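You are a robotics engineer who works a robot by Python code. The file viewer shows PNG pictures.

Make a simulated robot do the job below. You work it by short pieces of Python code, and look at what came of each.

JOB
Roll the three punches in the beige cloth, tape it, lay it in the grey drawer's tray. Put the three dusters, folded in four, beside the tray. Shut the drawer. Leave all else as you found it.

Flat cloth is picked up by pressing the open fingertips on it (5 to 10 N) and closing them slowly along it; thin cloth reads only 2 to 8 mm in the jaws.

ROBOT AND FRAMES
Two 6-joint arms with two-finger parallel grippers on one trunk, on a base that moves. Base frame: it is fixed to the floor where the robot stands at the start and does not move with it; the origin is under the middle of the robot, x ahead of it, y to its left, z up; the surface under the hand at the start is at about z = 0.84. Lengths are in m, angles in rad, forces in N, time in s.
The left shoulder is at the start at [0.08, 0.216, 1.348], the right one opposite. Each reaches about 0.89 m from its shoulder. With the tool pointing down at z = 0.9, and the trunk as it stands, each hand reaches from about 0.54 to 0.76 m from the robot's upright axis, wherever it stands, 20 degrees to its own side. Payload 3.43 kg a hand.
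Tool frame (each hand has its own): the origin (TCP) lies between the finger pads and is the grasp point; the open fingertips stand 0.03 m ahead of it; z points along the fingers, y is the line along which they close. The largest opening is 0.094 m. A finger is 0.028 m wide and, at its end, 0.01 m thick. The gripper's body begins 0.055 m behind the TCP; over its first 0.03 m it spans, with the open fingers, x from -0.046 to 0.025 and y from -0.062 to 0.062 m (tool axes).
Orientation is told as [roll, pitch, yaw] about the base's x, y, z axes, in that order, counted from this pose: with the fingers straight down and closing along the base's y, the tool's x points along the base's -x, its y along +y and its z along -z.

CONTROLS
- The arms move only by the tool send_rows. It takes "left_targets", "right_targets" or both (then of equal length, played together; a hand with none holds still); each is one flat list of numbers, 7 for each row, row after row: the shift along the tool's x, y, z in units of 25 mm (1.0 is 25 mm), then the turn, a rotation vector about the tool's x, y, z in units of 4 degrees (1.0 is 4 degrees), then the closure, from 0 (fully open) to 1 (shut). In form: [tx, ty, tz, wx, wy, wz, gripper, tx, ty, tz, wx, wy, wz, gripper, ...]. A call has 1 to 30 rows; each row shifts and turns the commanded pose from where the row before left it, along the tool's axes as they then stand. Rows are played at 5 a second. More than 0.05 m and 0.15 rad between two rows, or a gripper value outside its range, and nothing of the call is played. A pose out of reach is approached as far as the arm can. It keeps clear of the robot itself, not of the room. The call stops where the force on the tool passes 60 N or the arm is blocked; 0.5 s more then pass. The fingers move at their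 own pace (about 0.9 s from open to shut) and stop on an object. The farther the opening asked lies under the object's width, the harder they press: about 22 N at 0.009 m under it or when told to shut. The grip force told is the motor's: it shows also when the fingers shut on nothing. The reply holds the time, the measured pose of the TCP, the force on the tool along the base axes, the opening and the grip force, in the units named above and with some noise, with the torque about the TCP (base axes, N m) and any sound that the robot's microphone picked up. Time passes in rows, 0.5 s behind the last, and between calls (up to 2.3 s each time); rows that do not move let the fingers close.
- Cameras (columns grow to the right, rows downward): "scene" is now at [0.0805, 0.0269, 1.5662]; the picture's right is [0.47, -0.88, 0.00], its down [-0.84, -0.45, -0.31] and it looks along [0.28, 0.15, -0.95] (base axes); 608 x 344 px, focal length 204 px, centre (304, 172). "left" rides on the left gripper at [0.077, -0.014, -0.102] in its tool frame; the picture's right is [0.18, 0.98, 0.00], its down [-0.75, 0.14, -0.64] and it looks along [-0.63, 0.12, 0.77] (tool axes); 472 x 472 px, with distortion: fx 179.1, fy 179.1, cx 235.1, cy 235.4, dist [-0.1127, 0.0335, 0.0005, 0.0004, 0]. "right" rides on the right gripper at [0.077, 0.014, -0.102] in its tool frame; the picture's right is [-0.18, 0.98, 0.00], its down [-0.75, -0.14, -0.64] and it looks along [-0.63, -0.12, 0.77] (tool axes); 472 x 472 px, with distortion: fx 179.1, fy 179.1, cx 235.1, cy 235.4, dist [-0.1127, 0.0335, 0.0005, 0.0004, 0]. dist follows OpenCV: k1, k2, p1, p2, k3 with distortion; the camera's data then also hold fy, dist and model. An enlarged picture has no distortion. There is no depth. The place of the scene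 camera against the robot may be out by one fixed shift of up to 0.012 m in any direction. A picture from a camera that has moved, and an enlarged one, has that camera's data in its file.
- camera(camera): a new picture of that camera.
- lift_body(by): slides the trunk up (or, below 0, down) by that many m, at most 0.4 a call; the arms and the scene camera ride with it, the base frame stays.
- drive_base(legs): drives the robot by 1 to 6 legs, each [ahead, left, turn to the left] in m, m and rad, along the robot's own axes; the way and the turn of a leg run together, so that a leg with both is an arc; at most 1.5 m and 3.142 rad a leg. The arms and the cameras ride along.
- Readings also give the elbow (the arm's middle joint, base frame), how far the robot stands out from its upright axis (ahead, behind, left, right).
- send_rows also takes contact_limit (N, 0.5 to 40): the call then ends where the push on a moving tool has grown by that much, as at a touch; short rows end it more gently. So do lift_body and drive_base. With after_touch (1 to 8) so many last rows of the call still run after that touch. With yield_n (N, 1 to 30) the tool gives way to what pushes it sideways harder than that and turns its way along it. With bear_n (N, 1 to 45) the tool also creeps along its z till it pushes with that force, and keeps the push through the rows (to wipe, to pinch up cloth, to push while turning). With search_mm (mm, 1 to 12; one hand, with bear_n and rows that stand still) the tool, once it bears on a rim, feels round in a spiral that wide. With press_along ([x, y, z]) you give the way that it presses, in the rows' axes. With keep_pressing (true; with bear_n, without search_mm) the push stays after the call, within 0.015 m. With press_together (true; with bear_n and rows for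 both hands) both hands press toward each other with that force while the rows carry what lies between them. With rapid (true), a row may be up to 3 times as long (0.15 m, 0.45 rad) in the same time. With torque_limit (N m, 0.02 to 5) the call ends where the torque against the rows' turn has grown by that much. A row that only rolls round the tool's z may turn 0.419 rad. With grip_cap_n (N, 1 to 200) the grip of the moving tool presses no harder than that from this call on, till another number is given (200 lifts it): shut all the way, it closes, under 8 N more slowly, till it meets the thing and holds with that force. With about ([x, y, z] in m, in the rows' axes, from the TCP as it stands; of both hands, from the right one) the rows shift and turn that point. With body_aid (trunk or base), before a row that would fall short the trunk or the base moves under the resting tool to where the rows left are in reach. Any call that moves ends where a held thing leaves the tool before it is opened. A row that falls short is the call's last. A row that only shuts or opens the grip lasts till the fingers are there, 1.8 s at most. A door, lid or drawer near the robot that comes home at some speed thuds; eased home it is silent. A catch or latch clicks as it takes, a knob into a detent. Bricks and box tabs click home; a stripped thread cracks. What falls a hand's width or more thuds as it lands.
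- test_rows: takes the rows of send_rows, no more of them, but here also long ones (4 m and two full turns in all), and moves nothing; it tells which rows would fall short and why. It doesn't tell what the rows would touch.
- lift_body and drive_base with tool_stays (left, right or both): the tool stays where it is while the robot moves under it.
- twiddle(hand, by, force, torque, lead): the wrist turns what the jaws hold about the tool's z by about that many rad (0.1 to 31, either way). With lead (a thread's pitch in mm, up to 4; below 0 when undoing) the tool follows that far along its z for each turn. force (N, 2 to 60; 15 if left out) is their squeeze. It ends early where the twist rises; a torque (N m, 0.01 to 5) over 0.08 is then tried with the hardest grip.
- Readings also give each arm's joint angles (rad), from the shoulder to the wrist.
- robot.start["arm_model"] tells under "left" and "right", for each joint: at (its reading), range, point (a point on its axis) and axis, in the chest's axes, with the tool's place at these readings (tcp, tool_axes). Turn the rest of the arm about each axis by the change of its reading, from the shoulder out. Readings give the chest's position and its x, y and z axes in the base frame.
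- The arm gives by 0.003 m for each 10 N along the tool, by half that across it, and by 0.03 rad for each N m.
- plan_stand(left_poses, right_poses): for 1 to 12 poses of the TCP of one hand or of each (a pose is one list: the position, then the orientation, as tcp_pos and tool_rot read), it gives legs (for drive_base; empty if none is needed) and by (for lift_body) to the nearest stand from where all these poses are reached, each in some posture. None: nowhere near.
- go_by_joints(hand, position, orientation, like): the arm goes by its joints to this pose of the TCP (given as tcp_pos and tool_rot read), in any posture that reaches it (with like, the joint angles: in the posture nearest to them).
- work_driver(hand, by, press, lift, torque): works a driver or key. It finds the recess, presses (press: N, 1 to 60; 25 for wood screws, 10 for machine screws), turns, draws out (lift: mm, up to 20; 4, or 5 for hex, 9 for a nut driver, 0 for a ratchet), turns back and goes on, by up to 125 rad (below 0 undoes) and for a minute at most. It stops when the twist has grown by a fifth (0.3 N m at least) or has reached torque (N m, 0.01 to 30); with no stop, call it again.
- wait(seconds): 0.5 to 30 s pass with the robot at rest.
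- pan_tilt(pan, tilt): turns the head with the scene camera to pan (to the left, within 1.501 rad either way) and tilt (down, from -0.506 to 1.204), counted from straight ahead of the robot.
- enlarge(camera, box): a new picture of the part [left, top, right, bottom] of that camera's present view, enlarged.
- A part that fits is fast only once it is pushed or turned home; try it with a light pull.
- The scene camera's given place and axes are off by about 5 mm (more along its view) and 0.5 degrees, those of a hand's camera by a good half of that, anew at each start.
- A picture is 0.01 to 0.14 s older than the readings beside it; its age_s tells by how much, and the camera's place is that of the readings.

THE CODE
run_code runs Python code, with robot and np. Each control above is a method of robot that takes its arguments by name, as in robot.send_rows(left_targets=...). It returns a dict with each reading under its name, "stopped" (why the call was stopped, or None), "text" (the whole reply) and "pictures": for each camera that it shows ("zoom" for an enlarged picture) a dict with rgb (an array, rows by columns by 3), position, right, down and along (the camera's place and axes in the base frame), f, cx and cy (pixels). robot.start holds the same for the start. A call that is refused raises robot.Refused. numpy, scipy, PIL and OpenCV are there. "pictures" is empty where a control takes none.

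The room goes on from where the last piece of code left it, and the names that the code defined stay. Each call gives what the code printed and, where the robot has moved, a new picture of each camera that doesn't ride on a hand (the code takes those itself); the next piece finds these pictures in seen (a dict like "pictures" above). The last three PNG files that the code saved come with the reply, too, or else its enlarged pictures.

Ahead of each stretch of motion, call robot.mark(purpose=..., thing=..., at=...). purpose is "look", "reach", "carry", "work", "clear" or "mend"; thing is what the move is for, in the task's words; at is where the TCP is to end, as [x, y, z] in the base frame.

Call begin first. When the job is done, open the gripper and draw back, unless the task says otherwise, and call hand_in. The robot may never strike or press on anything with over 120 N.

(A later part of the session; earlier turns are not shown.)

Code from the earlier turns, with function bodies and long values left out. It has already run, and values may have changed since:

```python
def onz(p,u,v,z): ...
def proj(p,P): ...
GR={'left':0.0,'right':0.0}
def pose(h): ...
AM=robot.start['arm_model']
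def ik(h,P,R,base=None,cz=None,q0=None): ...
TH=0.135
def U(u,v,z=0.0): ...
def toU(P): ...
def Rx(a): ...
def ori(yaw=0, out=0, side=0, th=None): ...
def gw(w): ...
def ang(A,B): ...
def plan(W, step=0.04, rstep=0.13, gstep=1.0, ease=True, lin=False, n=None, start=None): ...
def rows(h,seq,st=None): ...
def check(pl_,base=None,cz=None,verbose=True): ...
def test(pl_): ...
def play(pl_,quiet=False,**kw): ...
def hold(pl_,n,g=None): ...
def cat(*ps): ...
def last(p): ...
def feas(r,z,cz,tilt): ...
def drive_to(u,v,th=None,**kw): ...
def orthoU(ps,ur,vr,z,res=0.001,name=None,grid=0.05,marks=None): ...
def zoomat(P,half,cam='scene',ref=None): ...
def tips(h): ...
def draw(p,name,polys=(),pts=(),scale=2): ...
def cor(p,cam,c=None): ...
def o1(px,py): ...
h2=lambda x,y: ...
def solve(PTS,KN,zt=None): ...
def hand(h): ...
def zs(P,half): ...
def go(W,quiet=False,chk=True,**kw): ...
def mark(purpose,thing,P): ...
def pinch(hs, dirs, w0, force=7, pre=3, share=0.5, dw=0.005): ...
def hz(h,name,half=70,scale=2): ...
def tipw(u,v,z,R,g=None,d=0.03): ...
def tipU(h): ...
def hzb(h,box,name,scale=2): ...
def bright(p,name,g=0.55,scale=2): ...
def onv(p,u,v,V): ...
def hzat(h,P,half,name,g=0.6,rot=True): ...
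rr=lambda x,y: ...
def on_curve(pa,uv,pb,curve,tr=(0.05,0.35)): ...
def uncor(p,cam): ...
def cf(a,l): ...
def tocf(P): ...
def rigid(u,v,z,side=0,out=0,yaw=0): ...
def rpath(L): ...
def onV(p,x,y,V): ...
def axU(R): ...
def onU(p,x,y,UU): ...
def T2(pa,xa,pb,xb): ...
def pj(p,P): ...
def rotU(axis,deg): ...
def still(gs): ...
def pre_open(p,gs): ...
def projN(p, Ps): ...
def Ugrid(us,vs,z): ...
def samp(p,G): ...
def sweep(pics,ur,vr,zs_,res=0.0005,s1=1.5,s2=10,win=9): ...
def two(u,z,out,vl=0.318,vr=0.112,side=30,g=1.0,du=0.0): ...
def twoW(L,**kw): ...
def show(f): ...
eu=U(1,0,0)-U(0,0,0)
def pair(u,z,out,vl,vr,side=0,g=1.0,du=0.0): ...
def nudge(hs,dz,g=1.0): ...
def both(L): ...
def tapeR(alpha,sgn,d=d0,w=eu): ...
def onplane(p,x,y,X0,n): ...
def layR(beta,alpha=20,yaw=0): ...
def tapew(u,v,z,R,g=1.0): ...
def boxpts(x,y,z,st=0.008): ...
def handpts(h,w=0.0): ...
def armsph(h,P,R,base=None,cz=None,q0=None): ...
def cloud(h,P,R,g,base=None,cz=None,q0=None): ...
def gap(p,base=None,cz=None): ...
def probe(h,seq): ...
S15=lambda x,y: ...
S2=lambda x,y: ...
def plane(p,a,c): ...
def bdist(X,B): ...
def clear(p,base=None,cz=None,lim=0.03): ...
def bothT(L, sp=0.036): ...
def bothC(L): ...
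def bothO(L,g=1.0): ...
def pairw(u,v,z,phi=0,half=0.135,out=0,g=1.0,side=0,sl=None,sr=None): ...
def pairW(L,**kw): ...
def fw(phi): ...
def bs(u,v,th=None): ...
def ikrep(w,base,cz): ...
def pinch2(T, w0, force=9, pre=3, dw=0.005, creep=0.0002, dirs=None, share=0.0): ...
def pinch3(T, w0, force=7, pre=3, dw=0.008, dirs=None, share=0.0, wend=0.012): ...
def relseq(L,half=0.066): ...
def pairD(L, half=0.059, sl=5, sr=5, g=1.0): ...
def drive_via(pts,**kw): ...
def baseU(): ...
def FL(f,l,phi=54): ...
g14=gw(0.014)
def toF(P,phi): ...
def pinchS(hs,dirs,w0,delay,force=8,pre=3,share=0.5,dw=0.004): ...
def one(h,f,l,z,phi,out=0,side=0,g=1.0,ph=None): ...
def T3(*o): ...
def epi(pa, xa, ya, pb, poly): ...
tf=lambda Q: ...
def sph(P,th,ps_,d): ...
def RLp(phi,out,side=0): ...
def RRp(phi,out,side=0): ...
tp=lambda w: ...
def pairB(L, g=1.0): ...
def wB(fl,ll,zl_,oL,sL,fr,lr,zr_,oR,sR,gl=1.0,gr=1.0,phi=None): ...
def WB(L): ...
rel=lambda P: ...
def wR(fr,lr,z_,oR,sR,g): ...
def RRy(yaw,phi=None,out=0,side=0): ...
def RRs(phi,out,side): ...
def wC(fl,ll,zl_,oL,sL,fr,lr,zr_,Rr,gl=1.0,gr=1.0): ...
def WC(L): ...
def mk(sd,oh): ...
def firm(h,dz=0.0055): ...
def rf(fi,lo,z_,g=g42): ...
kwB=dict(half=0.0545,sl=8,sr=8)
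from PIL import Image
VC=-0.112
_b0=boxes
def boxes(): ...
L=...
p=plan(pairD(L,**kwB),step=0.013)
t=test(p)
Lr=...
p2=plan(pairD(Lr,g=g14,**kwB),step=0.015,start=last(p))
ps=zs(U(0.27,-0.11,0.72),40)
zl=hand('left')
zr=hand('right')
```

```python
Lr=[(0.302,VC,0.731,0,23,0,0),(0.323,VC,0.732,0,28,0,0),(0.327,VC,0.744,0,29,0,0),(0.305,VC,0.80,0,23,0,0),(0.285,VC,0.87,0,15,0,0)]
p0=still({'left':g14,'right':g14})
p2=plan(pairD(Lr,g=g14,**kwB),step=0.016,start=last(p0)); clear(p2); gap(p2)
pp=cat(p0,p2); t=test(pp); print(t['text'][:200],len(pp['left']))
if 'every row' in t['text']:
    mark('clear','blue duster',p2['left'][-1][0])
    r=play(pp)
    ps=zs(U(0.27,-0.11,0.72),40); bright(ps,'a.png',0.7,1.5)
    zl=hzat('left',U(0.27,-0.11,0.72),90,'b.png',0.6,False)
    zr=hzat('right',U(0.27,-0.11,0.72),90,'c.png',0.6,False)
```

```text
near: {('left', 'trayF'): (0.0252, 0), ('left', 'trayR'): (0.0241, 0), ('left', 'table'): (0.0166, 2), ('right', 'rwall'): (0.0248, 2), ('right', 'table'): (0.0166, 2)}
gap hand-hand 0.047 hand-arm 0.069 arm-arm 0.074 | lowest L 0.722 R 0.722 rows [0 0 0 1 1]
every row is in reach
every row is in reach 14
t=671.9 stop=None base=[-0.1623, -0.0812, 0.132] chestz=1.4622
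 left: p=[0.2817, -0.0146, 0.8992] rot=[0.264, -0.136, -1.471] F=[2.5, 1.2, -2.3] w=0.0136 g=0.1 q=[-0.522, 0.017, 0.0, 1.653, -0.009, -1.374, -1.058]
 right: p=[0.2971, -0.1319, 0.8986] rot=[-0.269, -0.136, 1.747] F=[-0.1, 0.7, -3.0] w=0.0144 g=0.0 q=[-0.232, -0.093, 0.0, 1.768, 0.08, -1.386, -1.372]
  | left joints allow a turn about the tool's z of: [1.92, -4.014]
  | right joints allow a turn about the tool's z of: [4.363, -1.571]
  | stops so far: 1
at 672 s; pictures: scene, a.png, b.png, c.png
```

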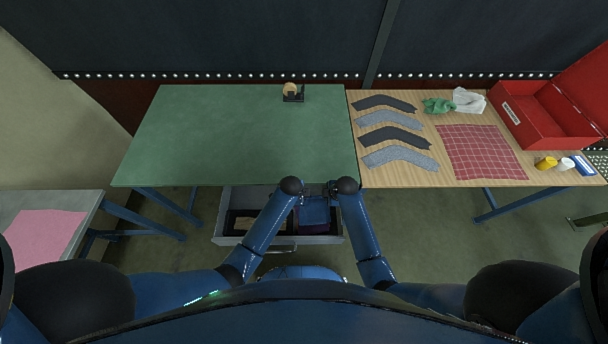

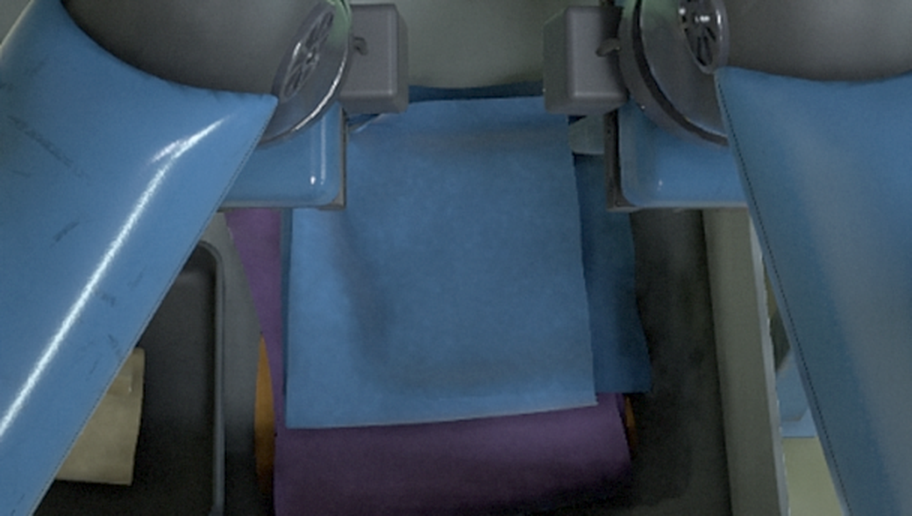

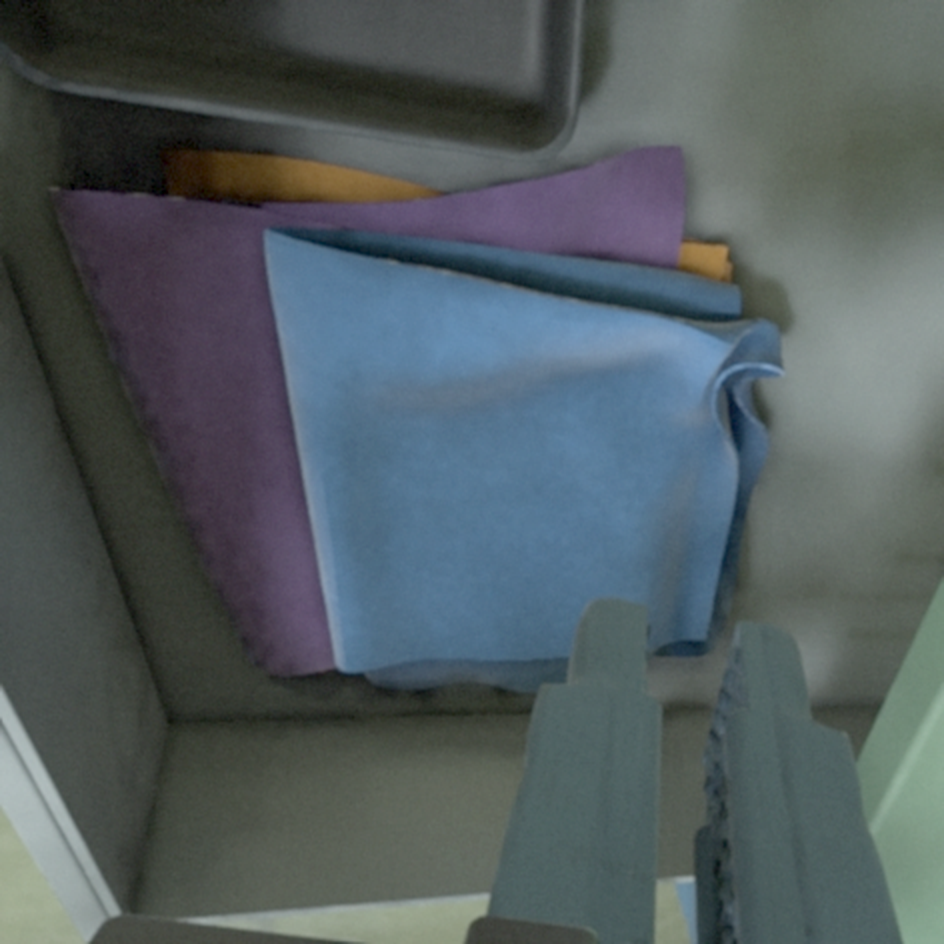

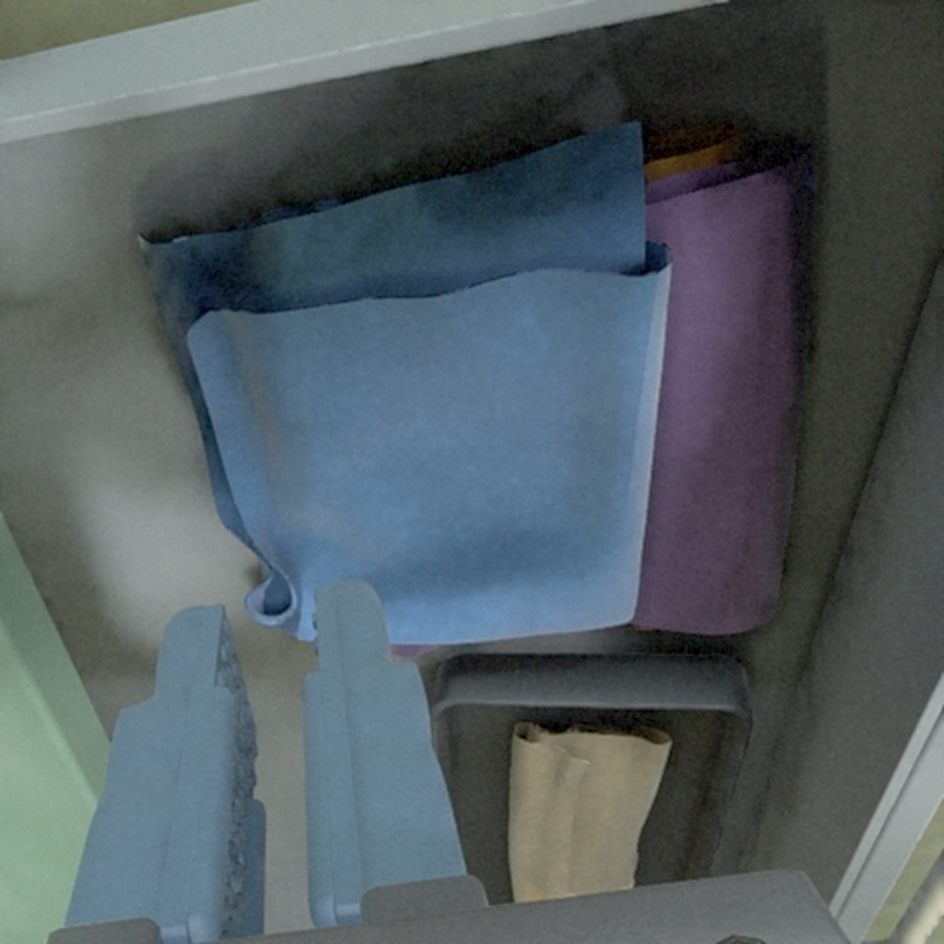

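```python
print('fold left',*T3((ps,*S15(287,427)),(zl,*h2(265,230)),(zr,*h2(635,622))))
print('fold right outer',*T3((ps,*S15(596,404)),(zl,*h2(340,671)),(zr,*h2(670,263))))
print('fold right inner',*T3((ps,*S15(651,390)),(zr,*h2(639,123))))
print('top far right',*T3((zl,*h2(706,640)),(zr,*h2(200,318))))
print('inner far right',toU(onz(zr,*h2(140,238),0.70)).round(3))
print('curl top',*T3((zl,*h2(782,373)),(zr,*h2(262,622))))
print('curl top2',*T3((zl,*h2(730,370)),(zr,*h2(292,612))))
z1=hzat('left',U(0.345,-0.06,0.72),30,'b.png',0.6,False)
z2=hzat('right',U(0.345,-0.06,0.72),30,'c.png',0.6,False)
```

```text
fold left [ 0.209 -0.046  0.702] [0.001 0.002 0.002]
fold right outer [ 0.215 -0.176  0.721] [0.002 0.003 0.001]
fold right inner [ 0.224 -0.202  0.703] [0.001 0.001]
top far right [ 0.354 -0.169  0.711] [0.004 0.004]
inner far right [ 0.367 -0.191  0.7  ]
curl top [ 0.352 -0.06   0.722] [0.003 0.003]
curl top2 [ 0.338 -0.062  0.718] [0.002 0.002]
at 672 s; pictures: b.png, c.png
```

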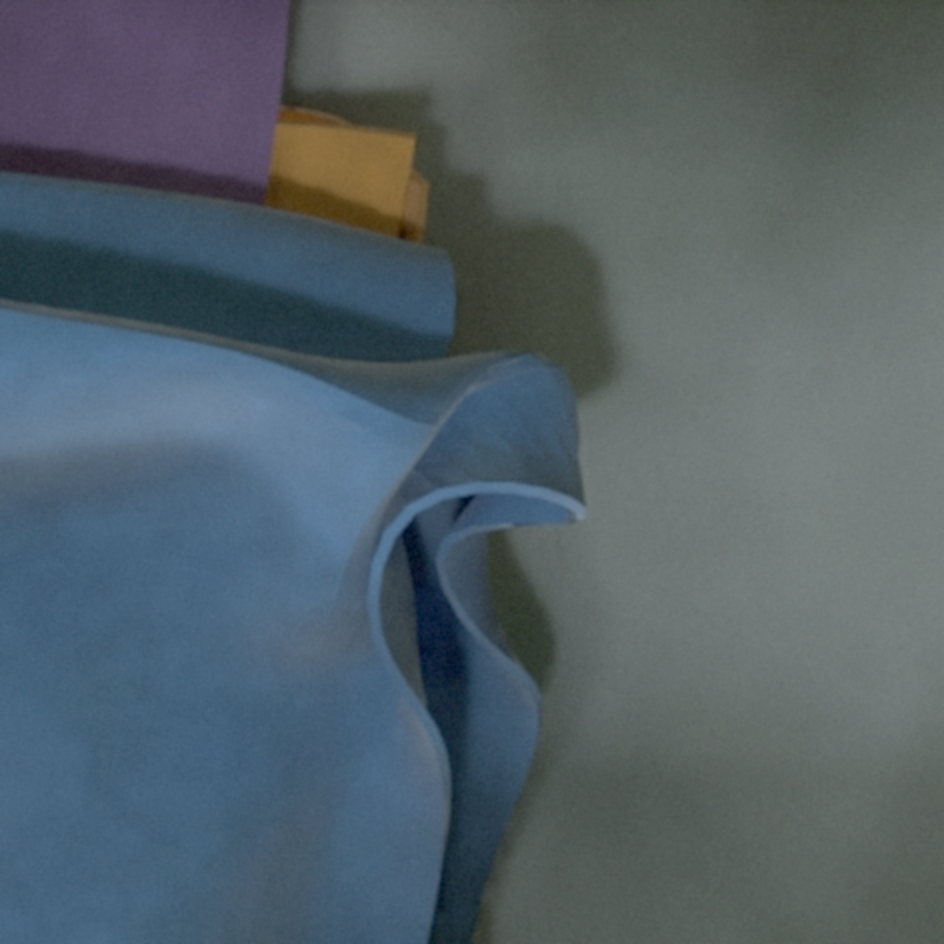

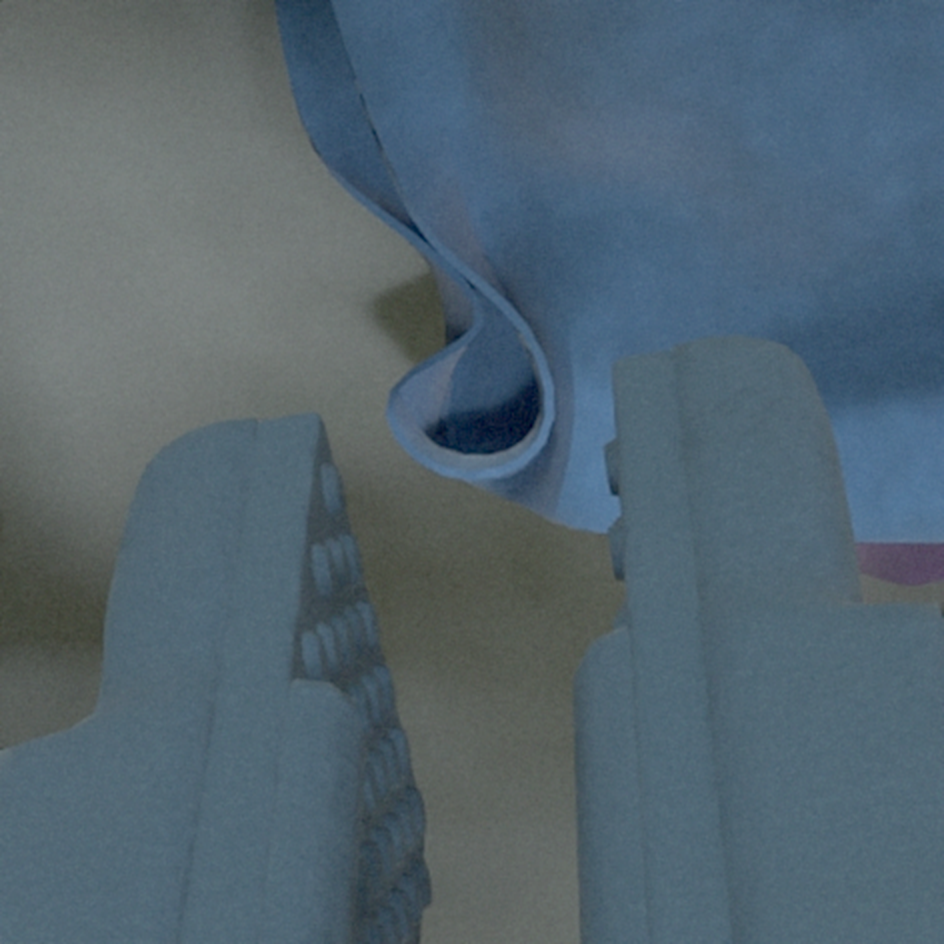

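```python
for a,b in (((583,517),(390,410)),((583,517),(470,335)),((583,517),(440,465)),((375,590),(548,400)),((480,485),(490,470)),((440,570),(478,330)),((440,570),(478,300)),((540,700),(312,150)),((450,790),(400,200))):
    print(a,b,*T3((z1,*h2(*a)),(z2,*h2(*b))))
# epipolar lines of left features in the right zoom
import cv2
im=cv2.resize((255*(np.asarray(z2['rgb'])/255.)**0.6).astype(np.uint8),(944,944))
for a,c in (((583,517),(255,0,0)),((375,590),(0,255,0)),((440,570),(255,255,0)),((540,700),(255,0,255)),((525,355),(0,255,255))):
    for z in np.arange(0.70,0.761,0.01):
        P=onz(z1,*h2(*a),z); x,y=proj(z2,P)[0]; x,y=int(2*x+.5),int(2*y+.5)
        cv2.circle(im,(x,y),3,c,-1); cv2.putText(im,'%d'%round(z*100),(x+4,y),0,0.4,c,1)
Image.fromarray(im).save('c.png')
```

```text
(583, 517) (390, 410) [ 0.358 -0.064  0.714] [0.001 0.001]
(583, 517) (470, 335) [ 0.356 -0.066  0.705] [0.007 0.007]
(583, 517) (440, 465) [ 0.352 -0.06   0.722] [0.003 0.003]
(375, 590) (548, 400) [ 0.335 -0.07   0.721] [0.001 0.001]
(480, 485) (490, 470) [ 0.344 -0.059  0.72 ] [0.001 0.001]
(440, 570) (478, 330) [ 0.346 -0.072  0.709] [0.001 0.001]
(440, 570) (478, 300) [ 0.347 -0.074  0.706] [0.001 0.001]
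(540, 700) (312, 150) [ 0.367 -0.091  0.698] [0.001 0.001]
(450, 790) (400, 200) [ 0.35  -0.094  0.715] [0.002 0.002]
at 672 s; pictures: c.png
```

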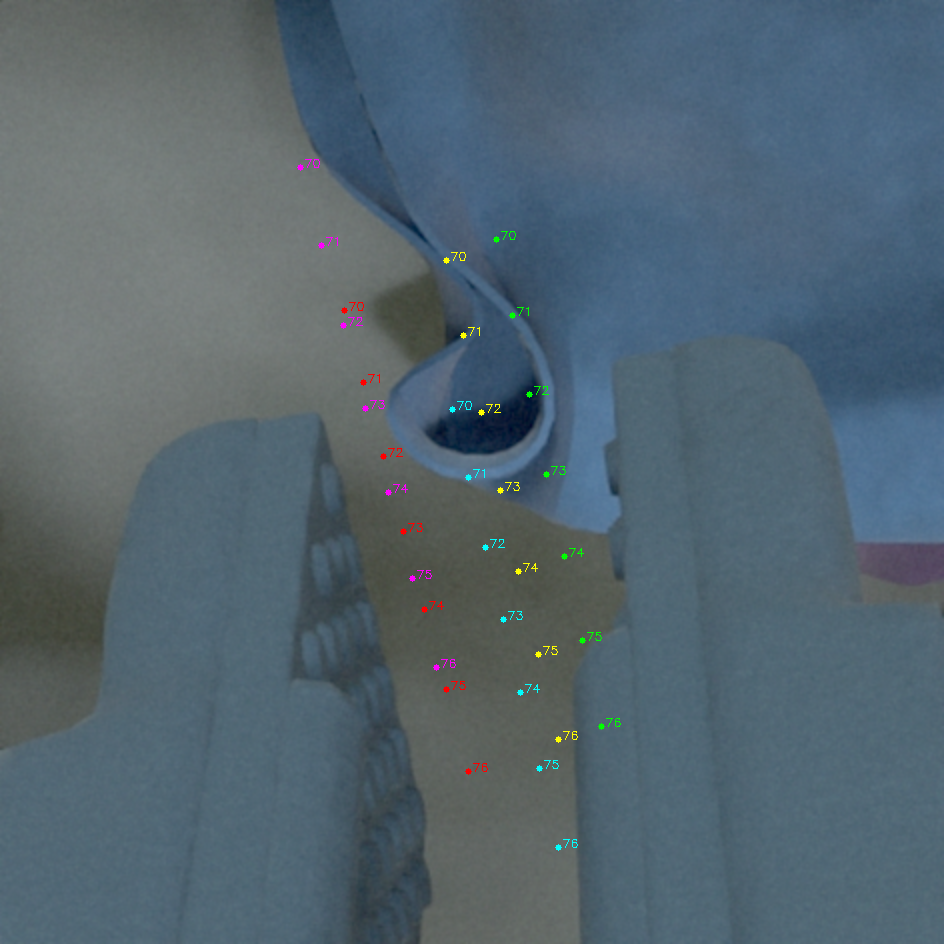

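```python
ps=zs(U(0.22,0.14,0.70),45); bright(ps,'a.png',0.6,1.5)
zr2=hzat('right',U(0.225,0.13,0.70),60,'b.png',0.6,False)
print('bar',toU(onz(ps,*S15(0,0),0.74)))
```

```text
bar [0.346 0.357 0.74 ]
at 672 s; pictures: a.png, b.png
```

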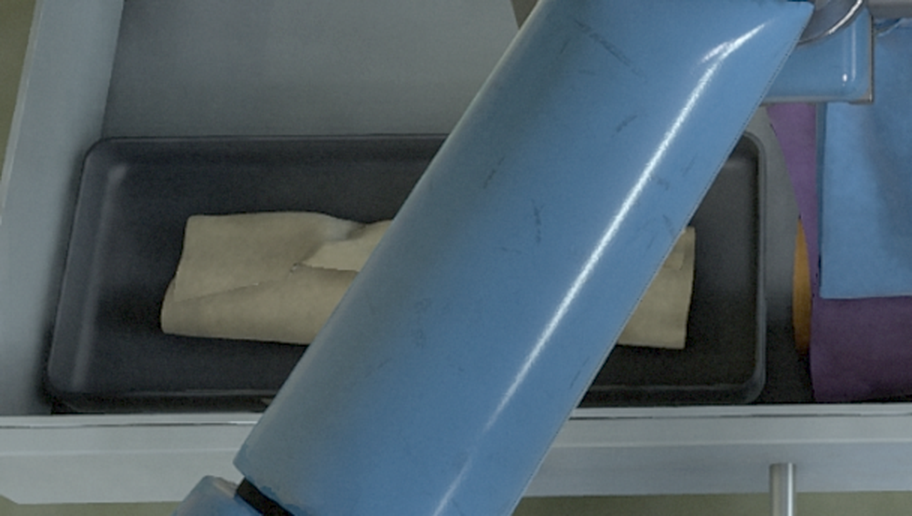

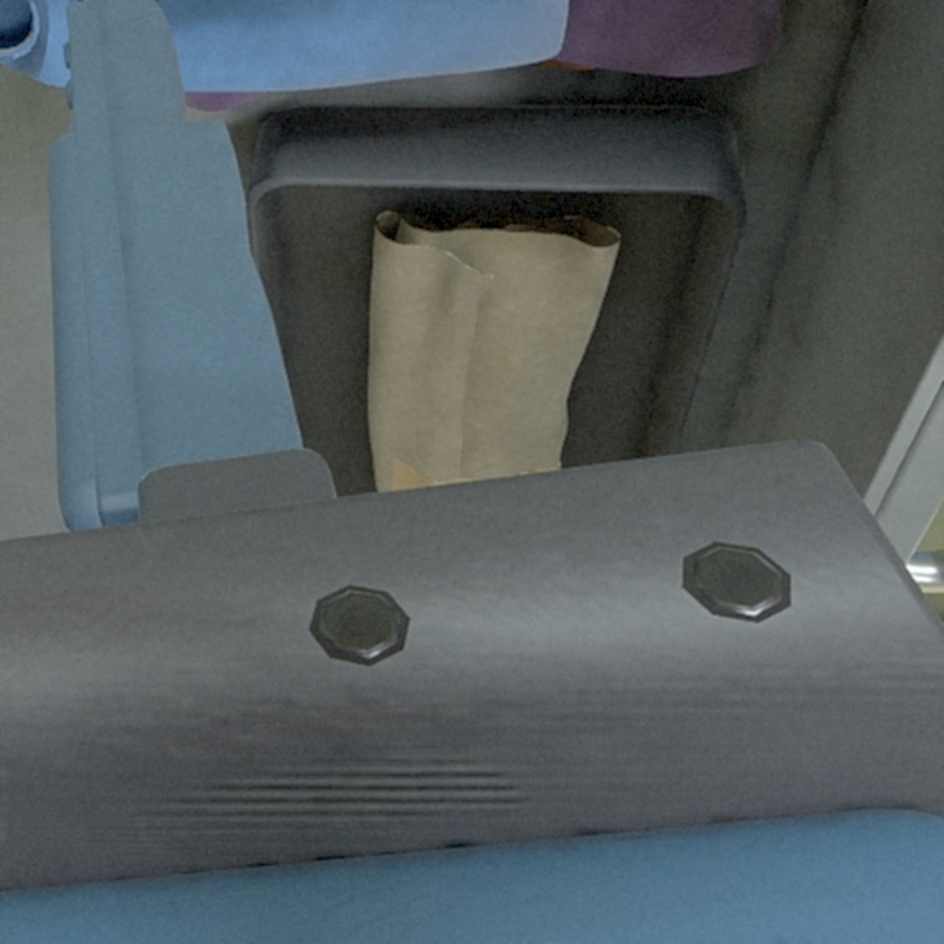

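```python
LH=ori(-90,40,0)
b2=U(-0.26,-0.058); B2=[b2[0],b2[1],TH]
bar=np.array([0.081,0.04,0.740])
for du in (0,0.13,0.255):
    P=U(bar[0]+du,bar[1],bar[2])-LH[:,2]*0.008
    for d in (0.0,0.05):
        q,e,el=ik('left',P-LH[:,2]*d,LH,B2)
        S,_=armsph('left',P-LH[:,2]*d,LH,B2); Su=toU(S[:,:3])
        rad=np.hypot(Su[14:,0]+0.26,Su[14:,1]+0.058)-S[14:,3]
        print(du,d,q.round(2),round(e,4),toU(el).round(3),'min radius fore-arm',rad.min().round(3),Su[14:][rad.argmin()].round(3))
print(AM['left']['range'])
ps=zs(U(0.09,0.04,0.74),30); bright(ps,'a.png',0.6,1.5)
```

```text
0 0.0 [-0.76 -0.31  0.    1.31 -0.85 -0.63 -0.2 ] 0.0 [-0.235  0.21   1.106] min radius fore-arm 0.167 [-0.111  0.092  0.966]
0 0.05 [-0.91 -0.43  0.    1.53 -0.79 -0.8  -0.19] 0.0 [-0.253  0.25   1.118] min radius fore-arm 0.148 [-0.088  0.04   0.942]
0.13 0.0 [-0.43 -0.03  0.    1.05 -0.65 -0.46 -0.63] 0.0 [-0.155  0.146  1.099] min radius fore-arm 0.169 [-0.155  0.146  1.099]
0.13 0.05 [-0.49 -0.18  0.    1.35 -0.56 -0.61 -0.71] 0.0 [-0.204  0.17   1.099] min radius fore-arm 0.175 [-0.204  0.17   1.099]
0.255 0.0 [-0.3   0.52  0.    0.22 -1.27 -0.2  -0.07] 0.0019 [0.021 0.095 1.165] min radius fore-arm 0.26 [0.021 0.095 1.165]
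0.255 0.05 [-0.33  0.16  0.    0.97 -0.45 -0.5  -0.92] 0.0 [-0.09   0.127  1.111] min radius fore-arm 0.191 [-0.09   0.127  1.111]
[[-1.8675, 1.8675], [-1.15192, 2.16421], [0.0, 0.0], [0.03491, 2.56563], [-2.86234, 2.86234], [-2.00713, 2.00713], [-3.00197, 3.00197]]
at 672 s; pictures: a.png
```

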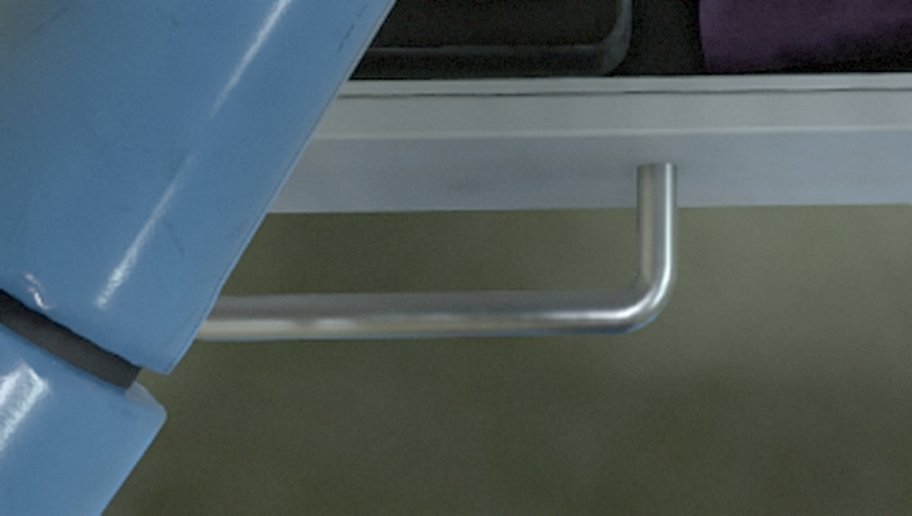

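```python
print('bar corner',toU(onz(ps,*S15(655,312),0.74)).round(3),toU(onz(ps,*S15(300,318),0.74)).round(3))
def barw(u,out,back=0.008,g=None,v=0.04,z=0.740):
    R=ori(-90,out,0); return (U(u,v,z)-R[:,2]*back,R,g)
g32=gw(0.034)
for bu in (-0.225,-0.24):
  for o0 in (26,32):
    s=baseU()[0]-bu
    W=[tipw(0.17+s,-0.02,0.885,ori(-90,18,4),gw(0.025)),tipw(0.075+s,0.035,0.855,ori(-90,o0-4,0),g32),barw(0.081+s,o0,0.06,g32),barw(0.081+s,o0,0.008,g32),barw(0.21+s,(o0+39)/2,0.008,g32),barw(0.34+s,39,0.008,g32)]
    p=plan({'left':W},step=0.035)
    print(bu,o0,len(p['left'])); check(p); t=test(p)
```

```text
bar corner [ 0.084 -0.03   0.74 ] [0.083 0.072 0.74 ]
-0.225 26 18
left 18 rows; worst 0.0 qmin [-0.81 -0.49  0.    0.65 -0.64 -1.49 -1.03] qmax [-0.32  0.28  0.    2.02 -0.07 -0.34 -0.55] elbow zmin 1.098
every row is in reach
-0.225 32 18
left 18 rows; worst 0.0 qmin [-0.92 -0.53  0.    0.65 -0.64 -1.48 -1.03] qmax [-0.32  0.28  0.    2.02 -0.07 -0.34 -0.31] elbow zmin 1.098
every row is in reach
-0.24 26 18
left 18 rows; worst 0.0 qmin [-0.75 -0.46  0.    0.52 -0.72 -1.49 -1.03] qmax [-0.31  0.36  0.    2.   -0.08 -0.29 -0.63] elbow zmin 1.098
every row is in reach
-0.24 32 18
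left 18 rows; worst 0.0 qmin [-0.85 -0.5   0.    0.52 -0.72 -1.49 -1.03] qmax [-0.31  0.36  0.    2.   -0.08 -0.29 -0.4 ] elbow zmin 1.098
every row is in reach
at 672 s; pictures: scene
```

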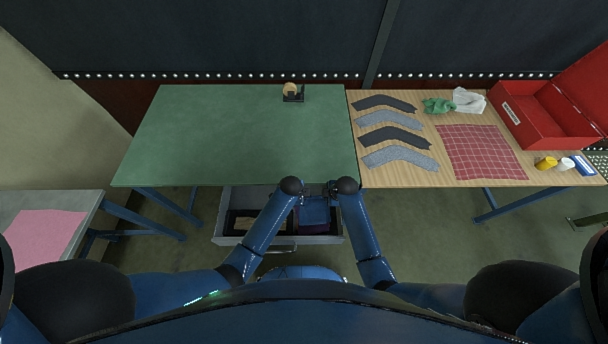

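```python
bu=-0.238; s=baseU()[0]-bu
def WL(s): return [tipw(0.16+s,-0.02,0.885,ori(-90,22,4),gw(0.025)),tipw(0.075+s,0.035,0.85,ori(-90,33,0),g32),barw(0.082+s,38,0.06,g32),barw(0.082+s,38,0.008,g32),barw(0.21+s,38,0.008,g32),barw(0.34+s,38,0.008,g32)]
p=plan({'left':WL(s)},step=0.035); check(p); t=test(p)
b2=U(bu,-0.058); B2=[b2[0],b2[1],TH]
st={h:(pose(h)[0]-eu*s,pose(h)[1],GR[h]) for h in ('left','right')}
p=plan({'left':WL(0)[:4]},step=0.02,start=st); clear(p,B2)
OPEN=0.007
p=plan({'left':WL(0)[4:5]+[barw(0.335,38,0.008,gw(0.012))]},step=0.02,start={'left':barw(0.2,38,0.008,gw(0.012))}); clear({'left':p['left'][-1:]},B2)
OPEN=0.26
```

```text
left 18 rows; worst 0.0 qmin [-0.98 -0.52  0.    0.55 -0.79 -1.43 -1.02] qmax [-0.31  0.35  0.    1.98 -0.08 -0.32 -0.14] elbow zmin 1.098
every row is in reach
near: {('left', 'bar'): (0.0066, 16), ('left', 'front'): (0.0062, 17)}
near: {('left', 'table'): (0.0129, 0), ('left', 'front'): (0.0148, 0), ('left', 'bar'): (-0.0017, 0)}
at 672 s; pictures: scene
```

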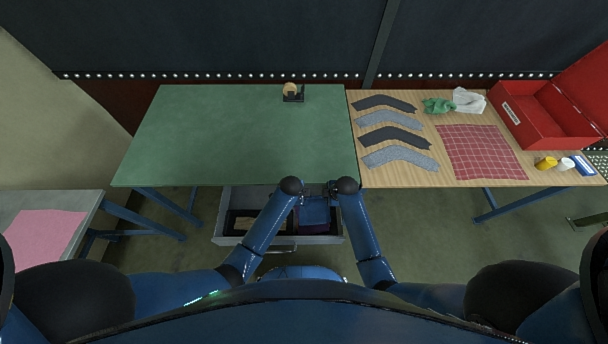

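```python
mark('reach','grey drawer',barw(0.082,38,0.008)[0])
r=drive_to(bu,-0.058); print(r['stopped'],baseU(),tipU('left'),tipU('right'))
if not r['stopped']:
    WR=[tipw(0.20,-0.21,0.92,ori(90,15,-4),gw(0.05)),tipw(0.185,-0.25,0.97,ori(90,17,0),gw(0.08)),tipw(0.18,-0.27,1.0,ori(90,18,0),0.0)]
    p=plan({'left':WL(0)[:3],'right':WR},step=0.03)
    c=clear(p); gap(p); t=test(p)
    if 'every row' in t['text'] and all(v[0]>0.01 for v in c.values()):
        r=play(p)
        ps=zs(U(0.2,0.04,0.72),90); bright(ps,'a.png',0.7,1.5)
        pl=hand('left'); bright(pl,'b.png',0.7,2)
        pr=hand('right'); bright(pr,'c.png',0.7,2)
```

```text
None [-0.236 -0.053] [ 0.215 -0.054  0.872] [ 0.215 -0.164  0.872]
near: {('left', 'bar'): (0.0268, 9)}
gap hand-hand 0.058 hand-arm 0.074 arm-arm 0.074 | lowest L 0.747 R 0.879 rows [0 0 0 9 0]
every row is in reach
t=675.9 stop=None base=[-0.2268, -0.0839, 0.128] chestz=1.4623
 left: p=[0.042, 0.0458, 0.786] rot=[0.658, 0.004, -1.431] F=[2.7, 1.9, -1.0] w=0.0344 g=0.0 q=[-0.998, -0.45, 0.0, 1.571, -0.738, -0.88, -0.15]
 right: p=[0.2091, -0.245, 1.027] rot=[-0.314, -0.002, 1.71] F=[-0.9, 1.0, -2.1] w=0.092 g=0.0 q=[0.0, -0.175, 0.0, 2.257, 0.003, -1.77, -1.578]
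  | left joints allow a turn about the tool's z of: [2.793, -3.142]
  | right joints allow a turn about the tool's z of: [4.538, -1.396]
  | stops so far: 1
at 676 s; pictures: scene, a.png, b.png, c.png
```

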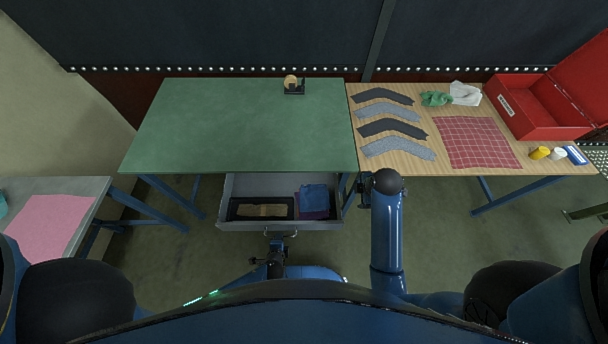

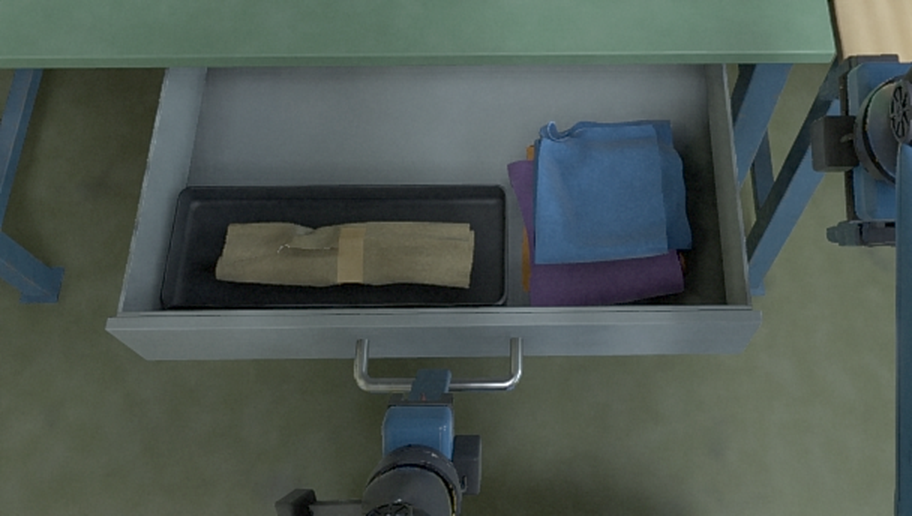

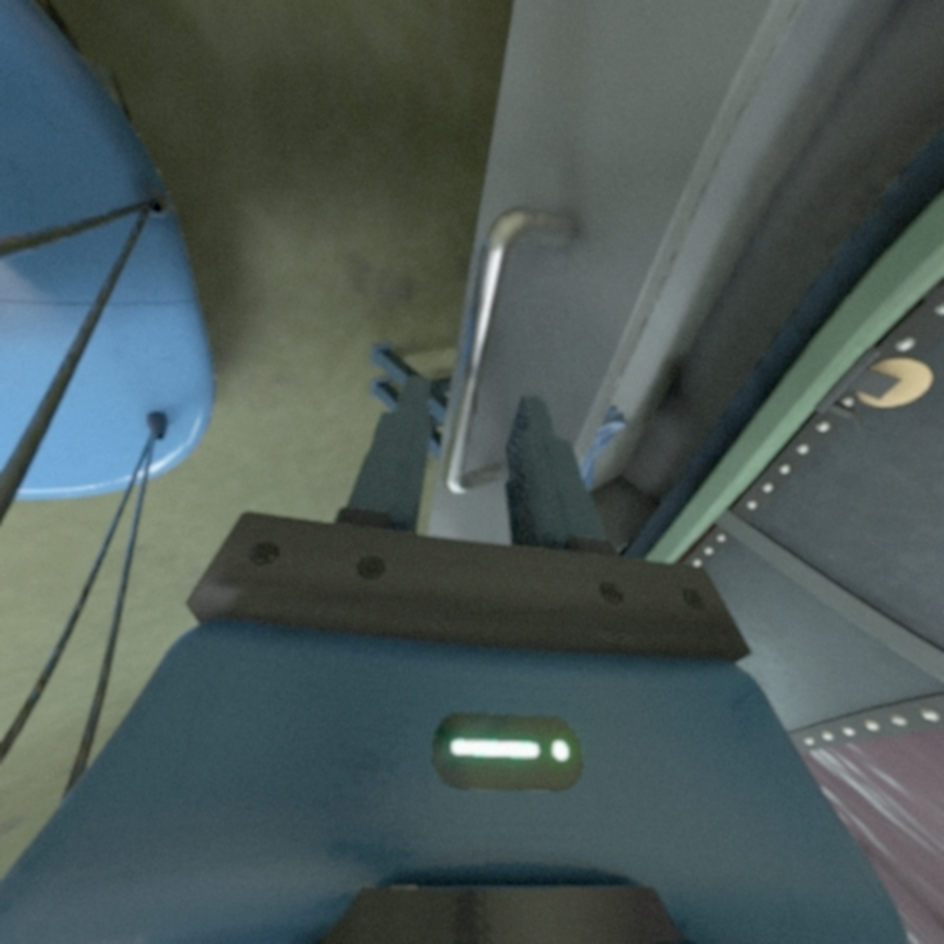

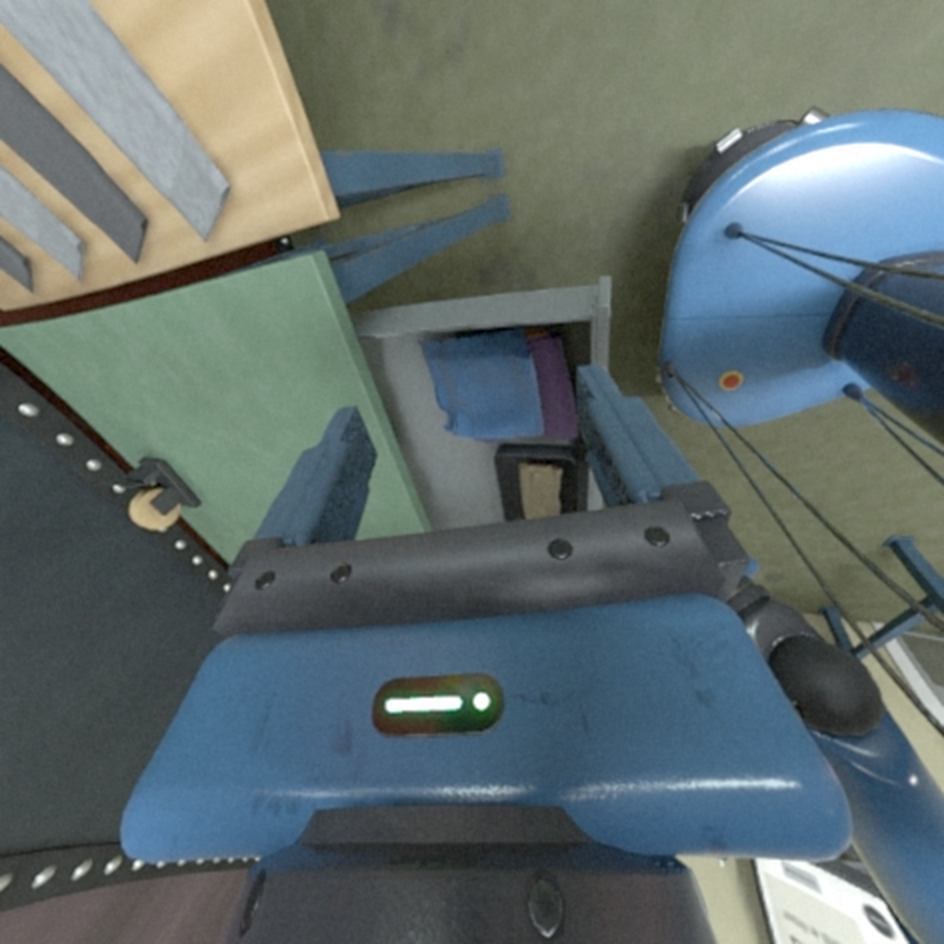

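```python
print('bar left corner',*T3((ps,*S15(362,383)),(pl,*h2(503,228))))
print('bar right corner',*T3((ps,*S15(513,383)),(pl,*h2(456,484))))
print('post L',*T3((ps,*S15(362,340)),(pl,*h2(567,230))))
print('post R',*T3((ps,*S15(516,339)),(pl,*h2(502,472))))
for x in ((200,54),(700,50)): print('edge',toU(onz(ps,*S15(*x),0.84)).round(3))
z0=zs(U(0.225,0.145,0.70),38); bright(z0,'a.png',0.6,1.5)
z1=zs(U(0.27,-0.11,0.70),36); bright(z1,'b.png',0.6,1.5)
```

```text
bar left corner [0.085 0.107 0.736] [0.001 0.001]
bar right corner [ 0.087 -0.027  0.738] [0.002 0.002]
post L [0.124 0.111 0.736] [0.001 0.001]
post R [ 0.124 -0.029  0.74 ] [0.001 0.001]
edge [0.366 0.269 0.84 ]
edge [ 0.371 -0.203  0.84 ]
at 676 s; pictures: a.png, b.png
```

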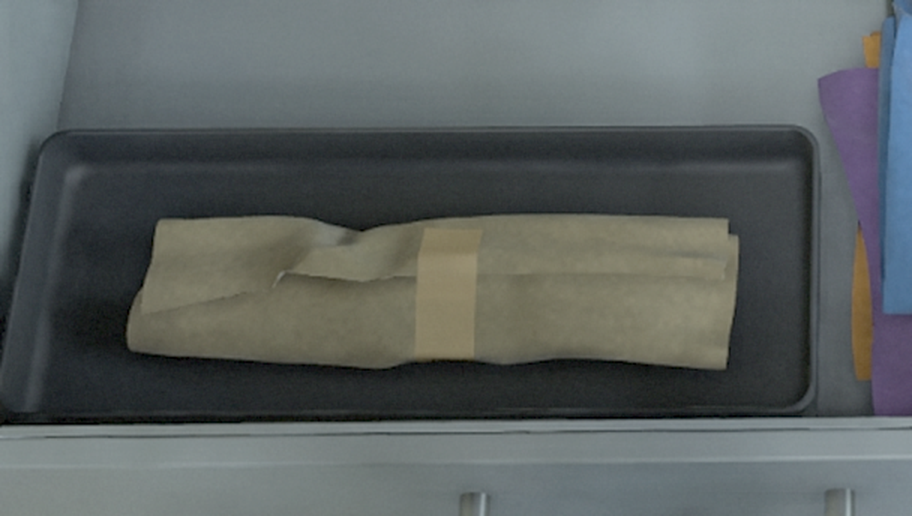

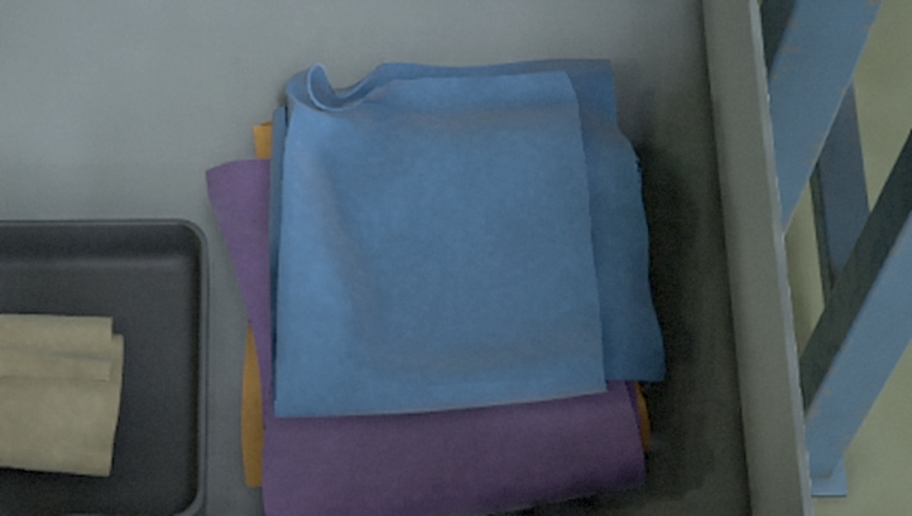

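```python
w=barw(0.083,38,0.008,g32,z=0.739)
p=plan({'left':[w]},step=0.02); t=test(p)
mark('reach','grey drawer',w[0])
p=cat(p,{'left':[(w[0],w[1],1.0)]})
r=play(p)
print(toU(pose('left')[0]).round(3))
wd=r['left_width']
if not r['stopped'] and 0.006<wd<0.016:
    P,R=pose('left')
    p=plan({'left':[(P+eu*0.236,R,1.0)]},step=0.019); t=test(p)
    mark('work','grey drawer',P+eu*0.259)
    r=play(p,yield_n=10)
    print(r['text'][:900]); print(toU(pose('left')[0]).round(3))
    ps=zs(U(0.36,0.04,0.76),90); bright(ps,'a.png',0.7,1.5)
    pl=hand('left'); bright(pl,'b.png',0.7,2)
    pr=hand('right'); bright(pr,'c.png',0.7,2)
```

```text
every row is in reach
t=678.0 stop=None base=[-0.2268, -0.0838, 0.128] chestz=1.4623
 left: p=[0.0721, 0.0495, 0.7463] rot=[0.668, -0.012, -1.429] F=[5.7, 2.5, 2.0] w=0.012 g=21.8 q=[-0.841, -0.342, 0.0, 1.349, -0.806, -0.693, -0.157]
 right: p=[0.2093, -0.2439, 1.0266] rot=[-0.314, -0.002, 1.71] F=[-1.5, 0.4, -2.6] w=0.092 g=0.0 q=[-0.003, -0.173, 0.0, 2.253, 0.002, -1.768, -1.574]
  | left joints allow a turn about the tool's z of: [2.793, -3.142]
  | stops so far: 1
[0.078 0.039 0.746]
every row is in reach
t=681.2 stop=None base=[-0.2268, -0.0838, 0.128] chestz=1.4622
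 left: p=[0.3033, 0.0835, 0.7463] rot=[0.674, -0.017, -1.426] F=[-0.8, 12.8, 6.6] w=0.012 g=22.4 q=[-0.332, 0.239, 0.0, 0.719, -0.586, -0.368, -0.733]
 right: p=[0.2083, -0.243, 1.0273] rot=[-0.314, 0.0, 1.71] F=[0.5, -2.1, -1.0] w=0.092 g=0.0 q=[-0.003, -0.173, 0.0, 2.255, 0.002, -1.768, -1.574]
  | left joints allow a turn about the tool's z of: [2.269, -3.665]
  | stops so far: 1
t: 681.2
left_tcp_pos: [0.3033, 0.0835, 0.7463]
left_tool_rot: [0.674, -0.017, -1.426]
left_force: [-0.8, 12.8, 6.6]
left_moment: [-0.4, 0.49, -0.55]
left_width: 0.012
left_gripper_force: 22.4
left_joint angles: [-0.332, 0.239, 0.0, 0.719, -0.586, -0.368, -0.733]
left_elbow: [-0.057, 0.115, 1.119]
right_tcp_pos: [0.2083, -0.243, 1.0273]
right_tool_rot: [-0.314, 0.0, 1.71]
right_force: [0.5, -2.1, -1.0]
right_moment: [0.36, -0.17, -0.01]
right_width: 0.092
right_gripper_force: 0.0
right_joint angles: [-0.003, -0.173, 0.0, 2.255, 0.002, -1.768, -1.574]
right_elbow: [-0.146, -0.292, 1.099]
left joints allow a turn about the tool's z of: [2.269, -3.665]
trunk travel left (down, up): [-0.794, 0.046]
robot x, y, heading: [-0.2268, -0.0838, 0.128]
stands out: [0.58, 0.39, 0.32, 0.33]
chest position: [-0.2288, -0.0841, 1.4622]
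chest axes: [[0.9915, 0.1304, 0.0008], [-0.1304, 0.9915, -0.0011], [-
[0.312 0.042 0.746]
at 681 s; pictures: scene, a.png, b.png, c.png
```

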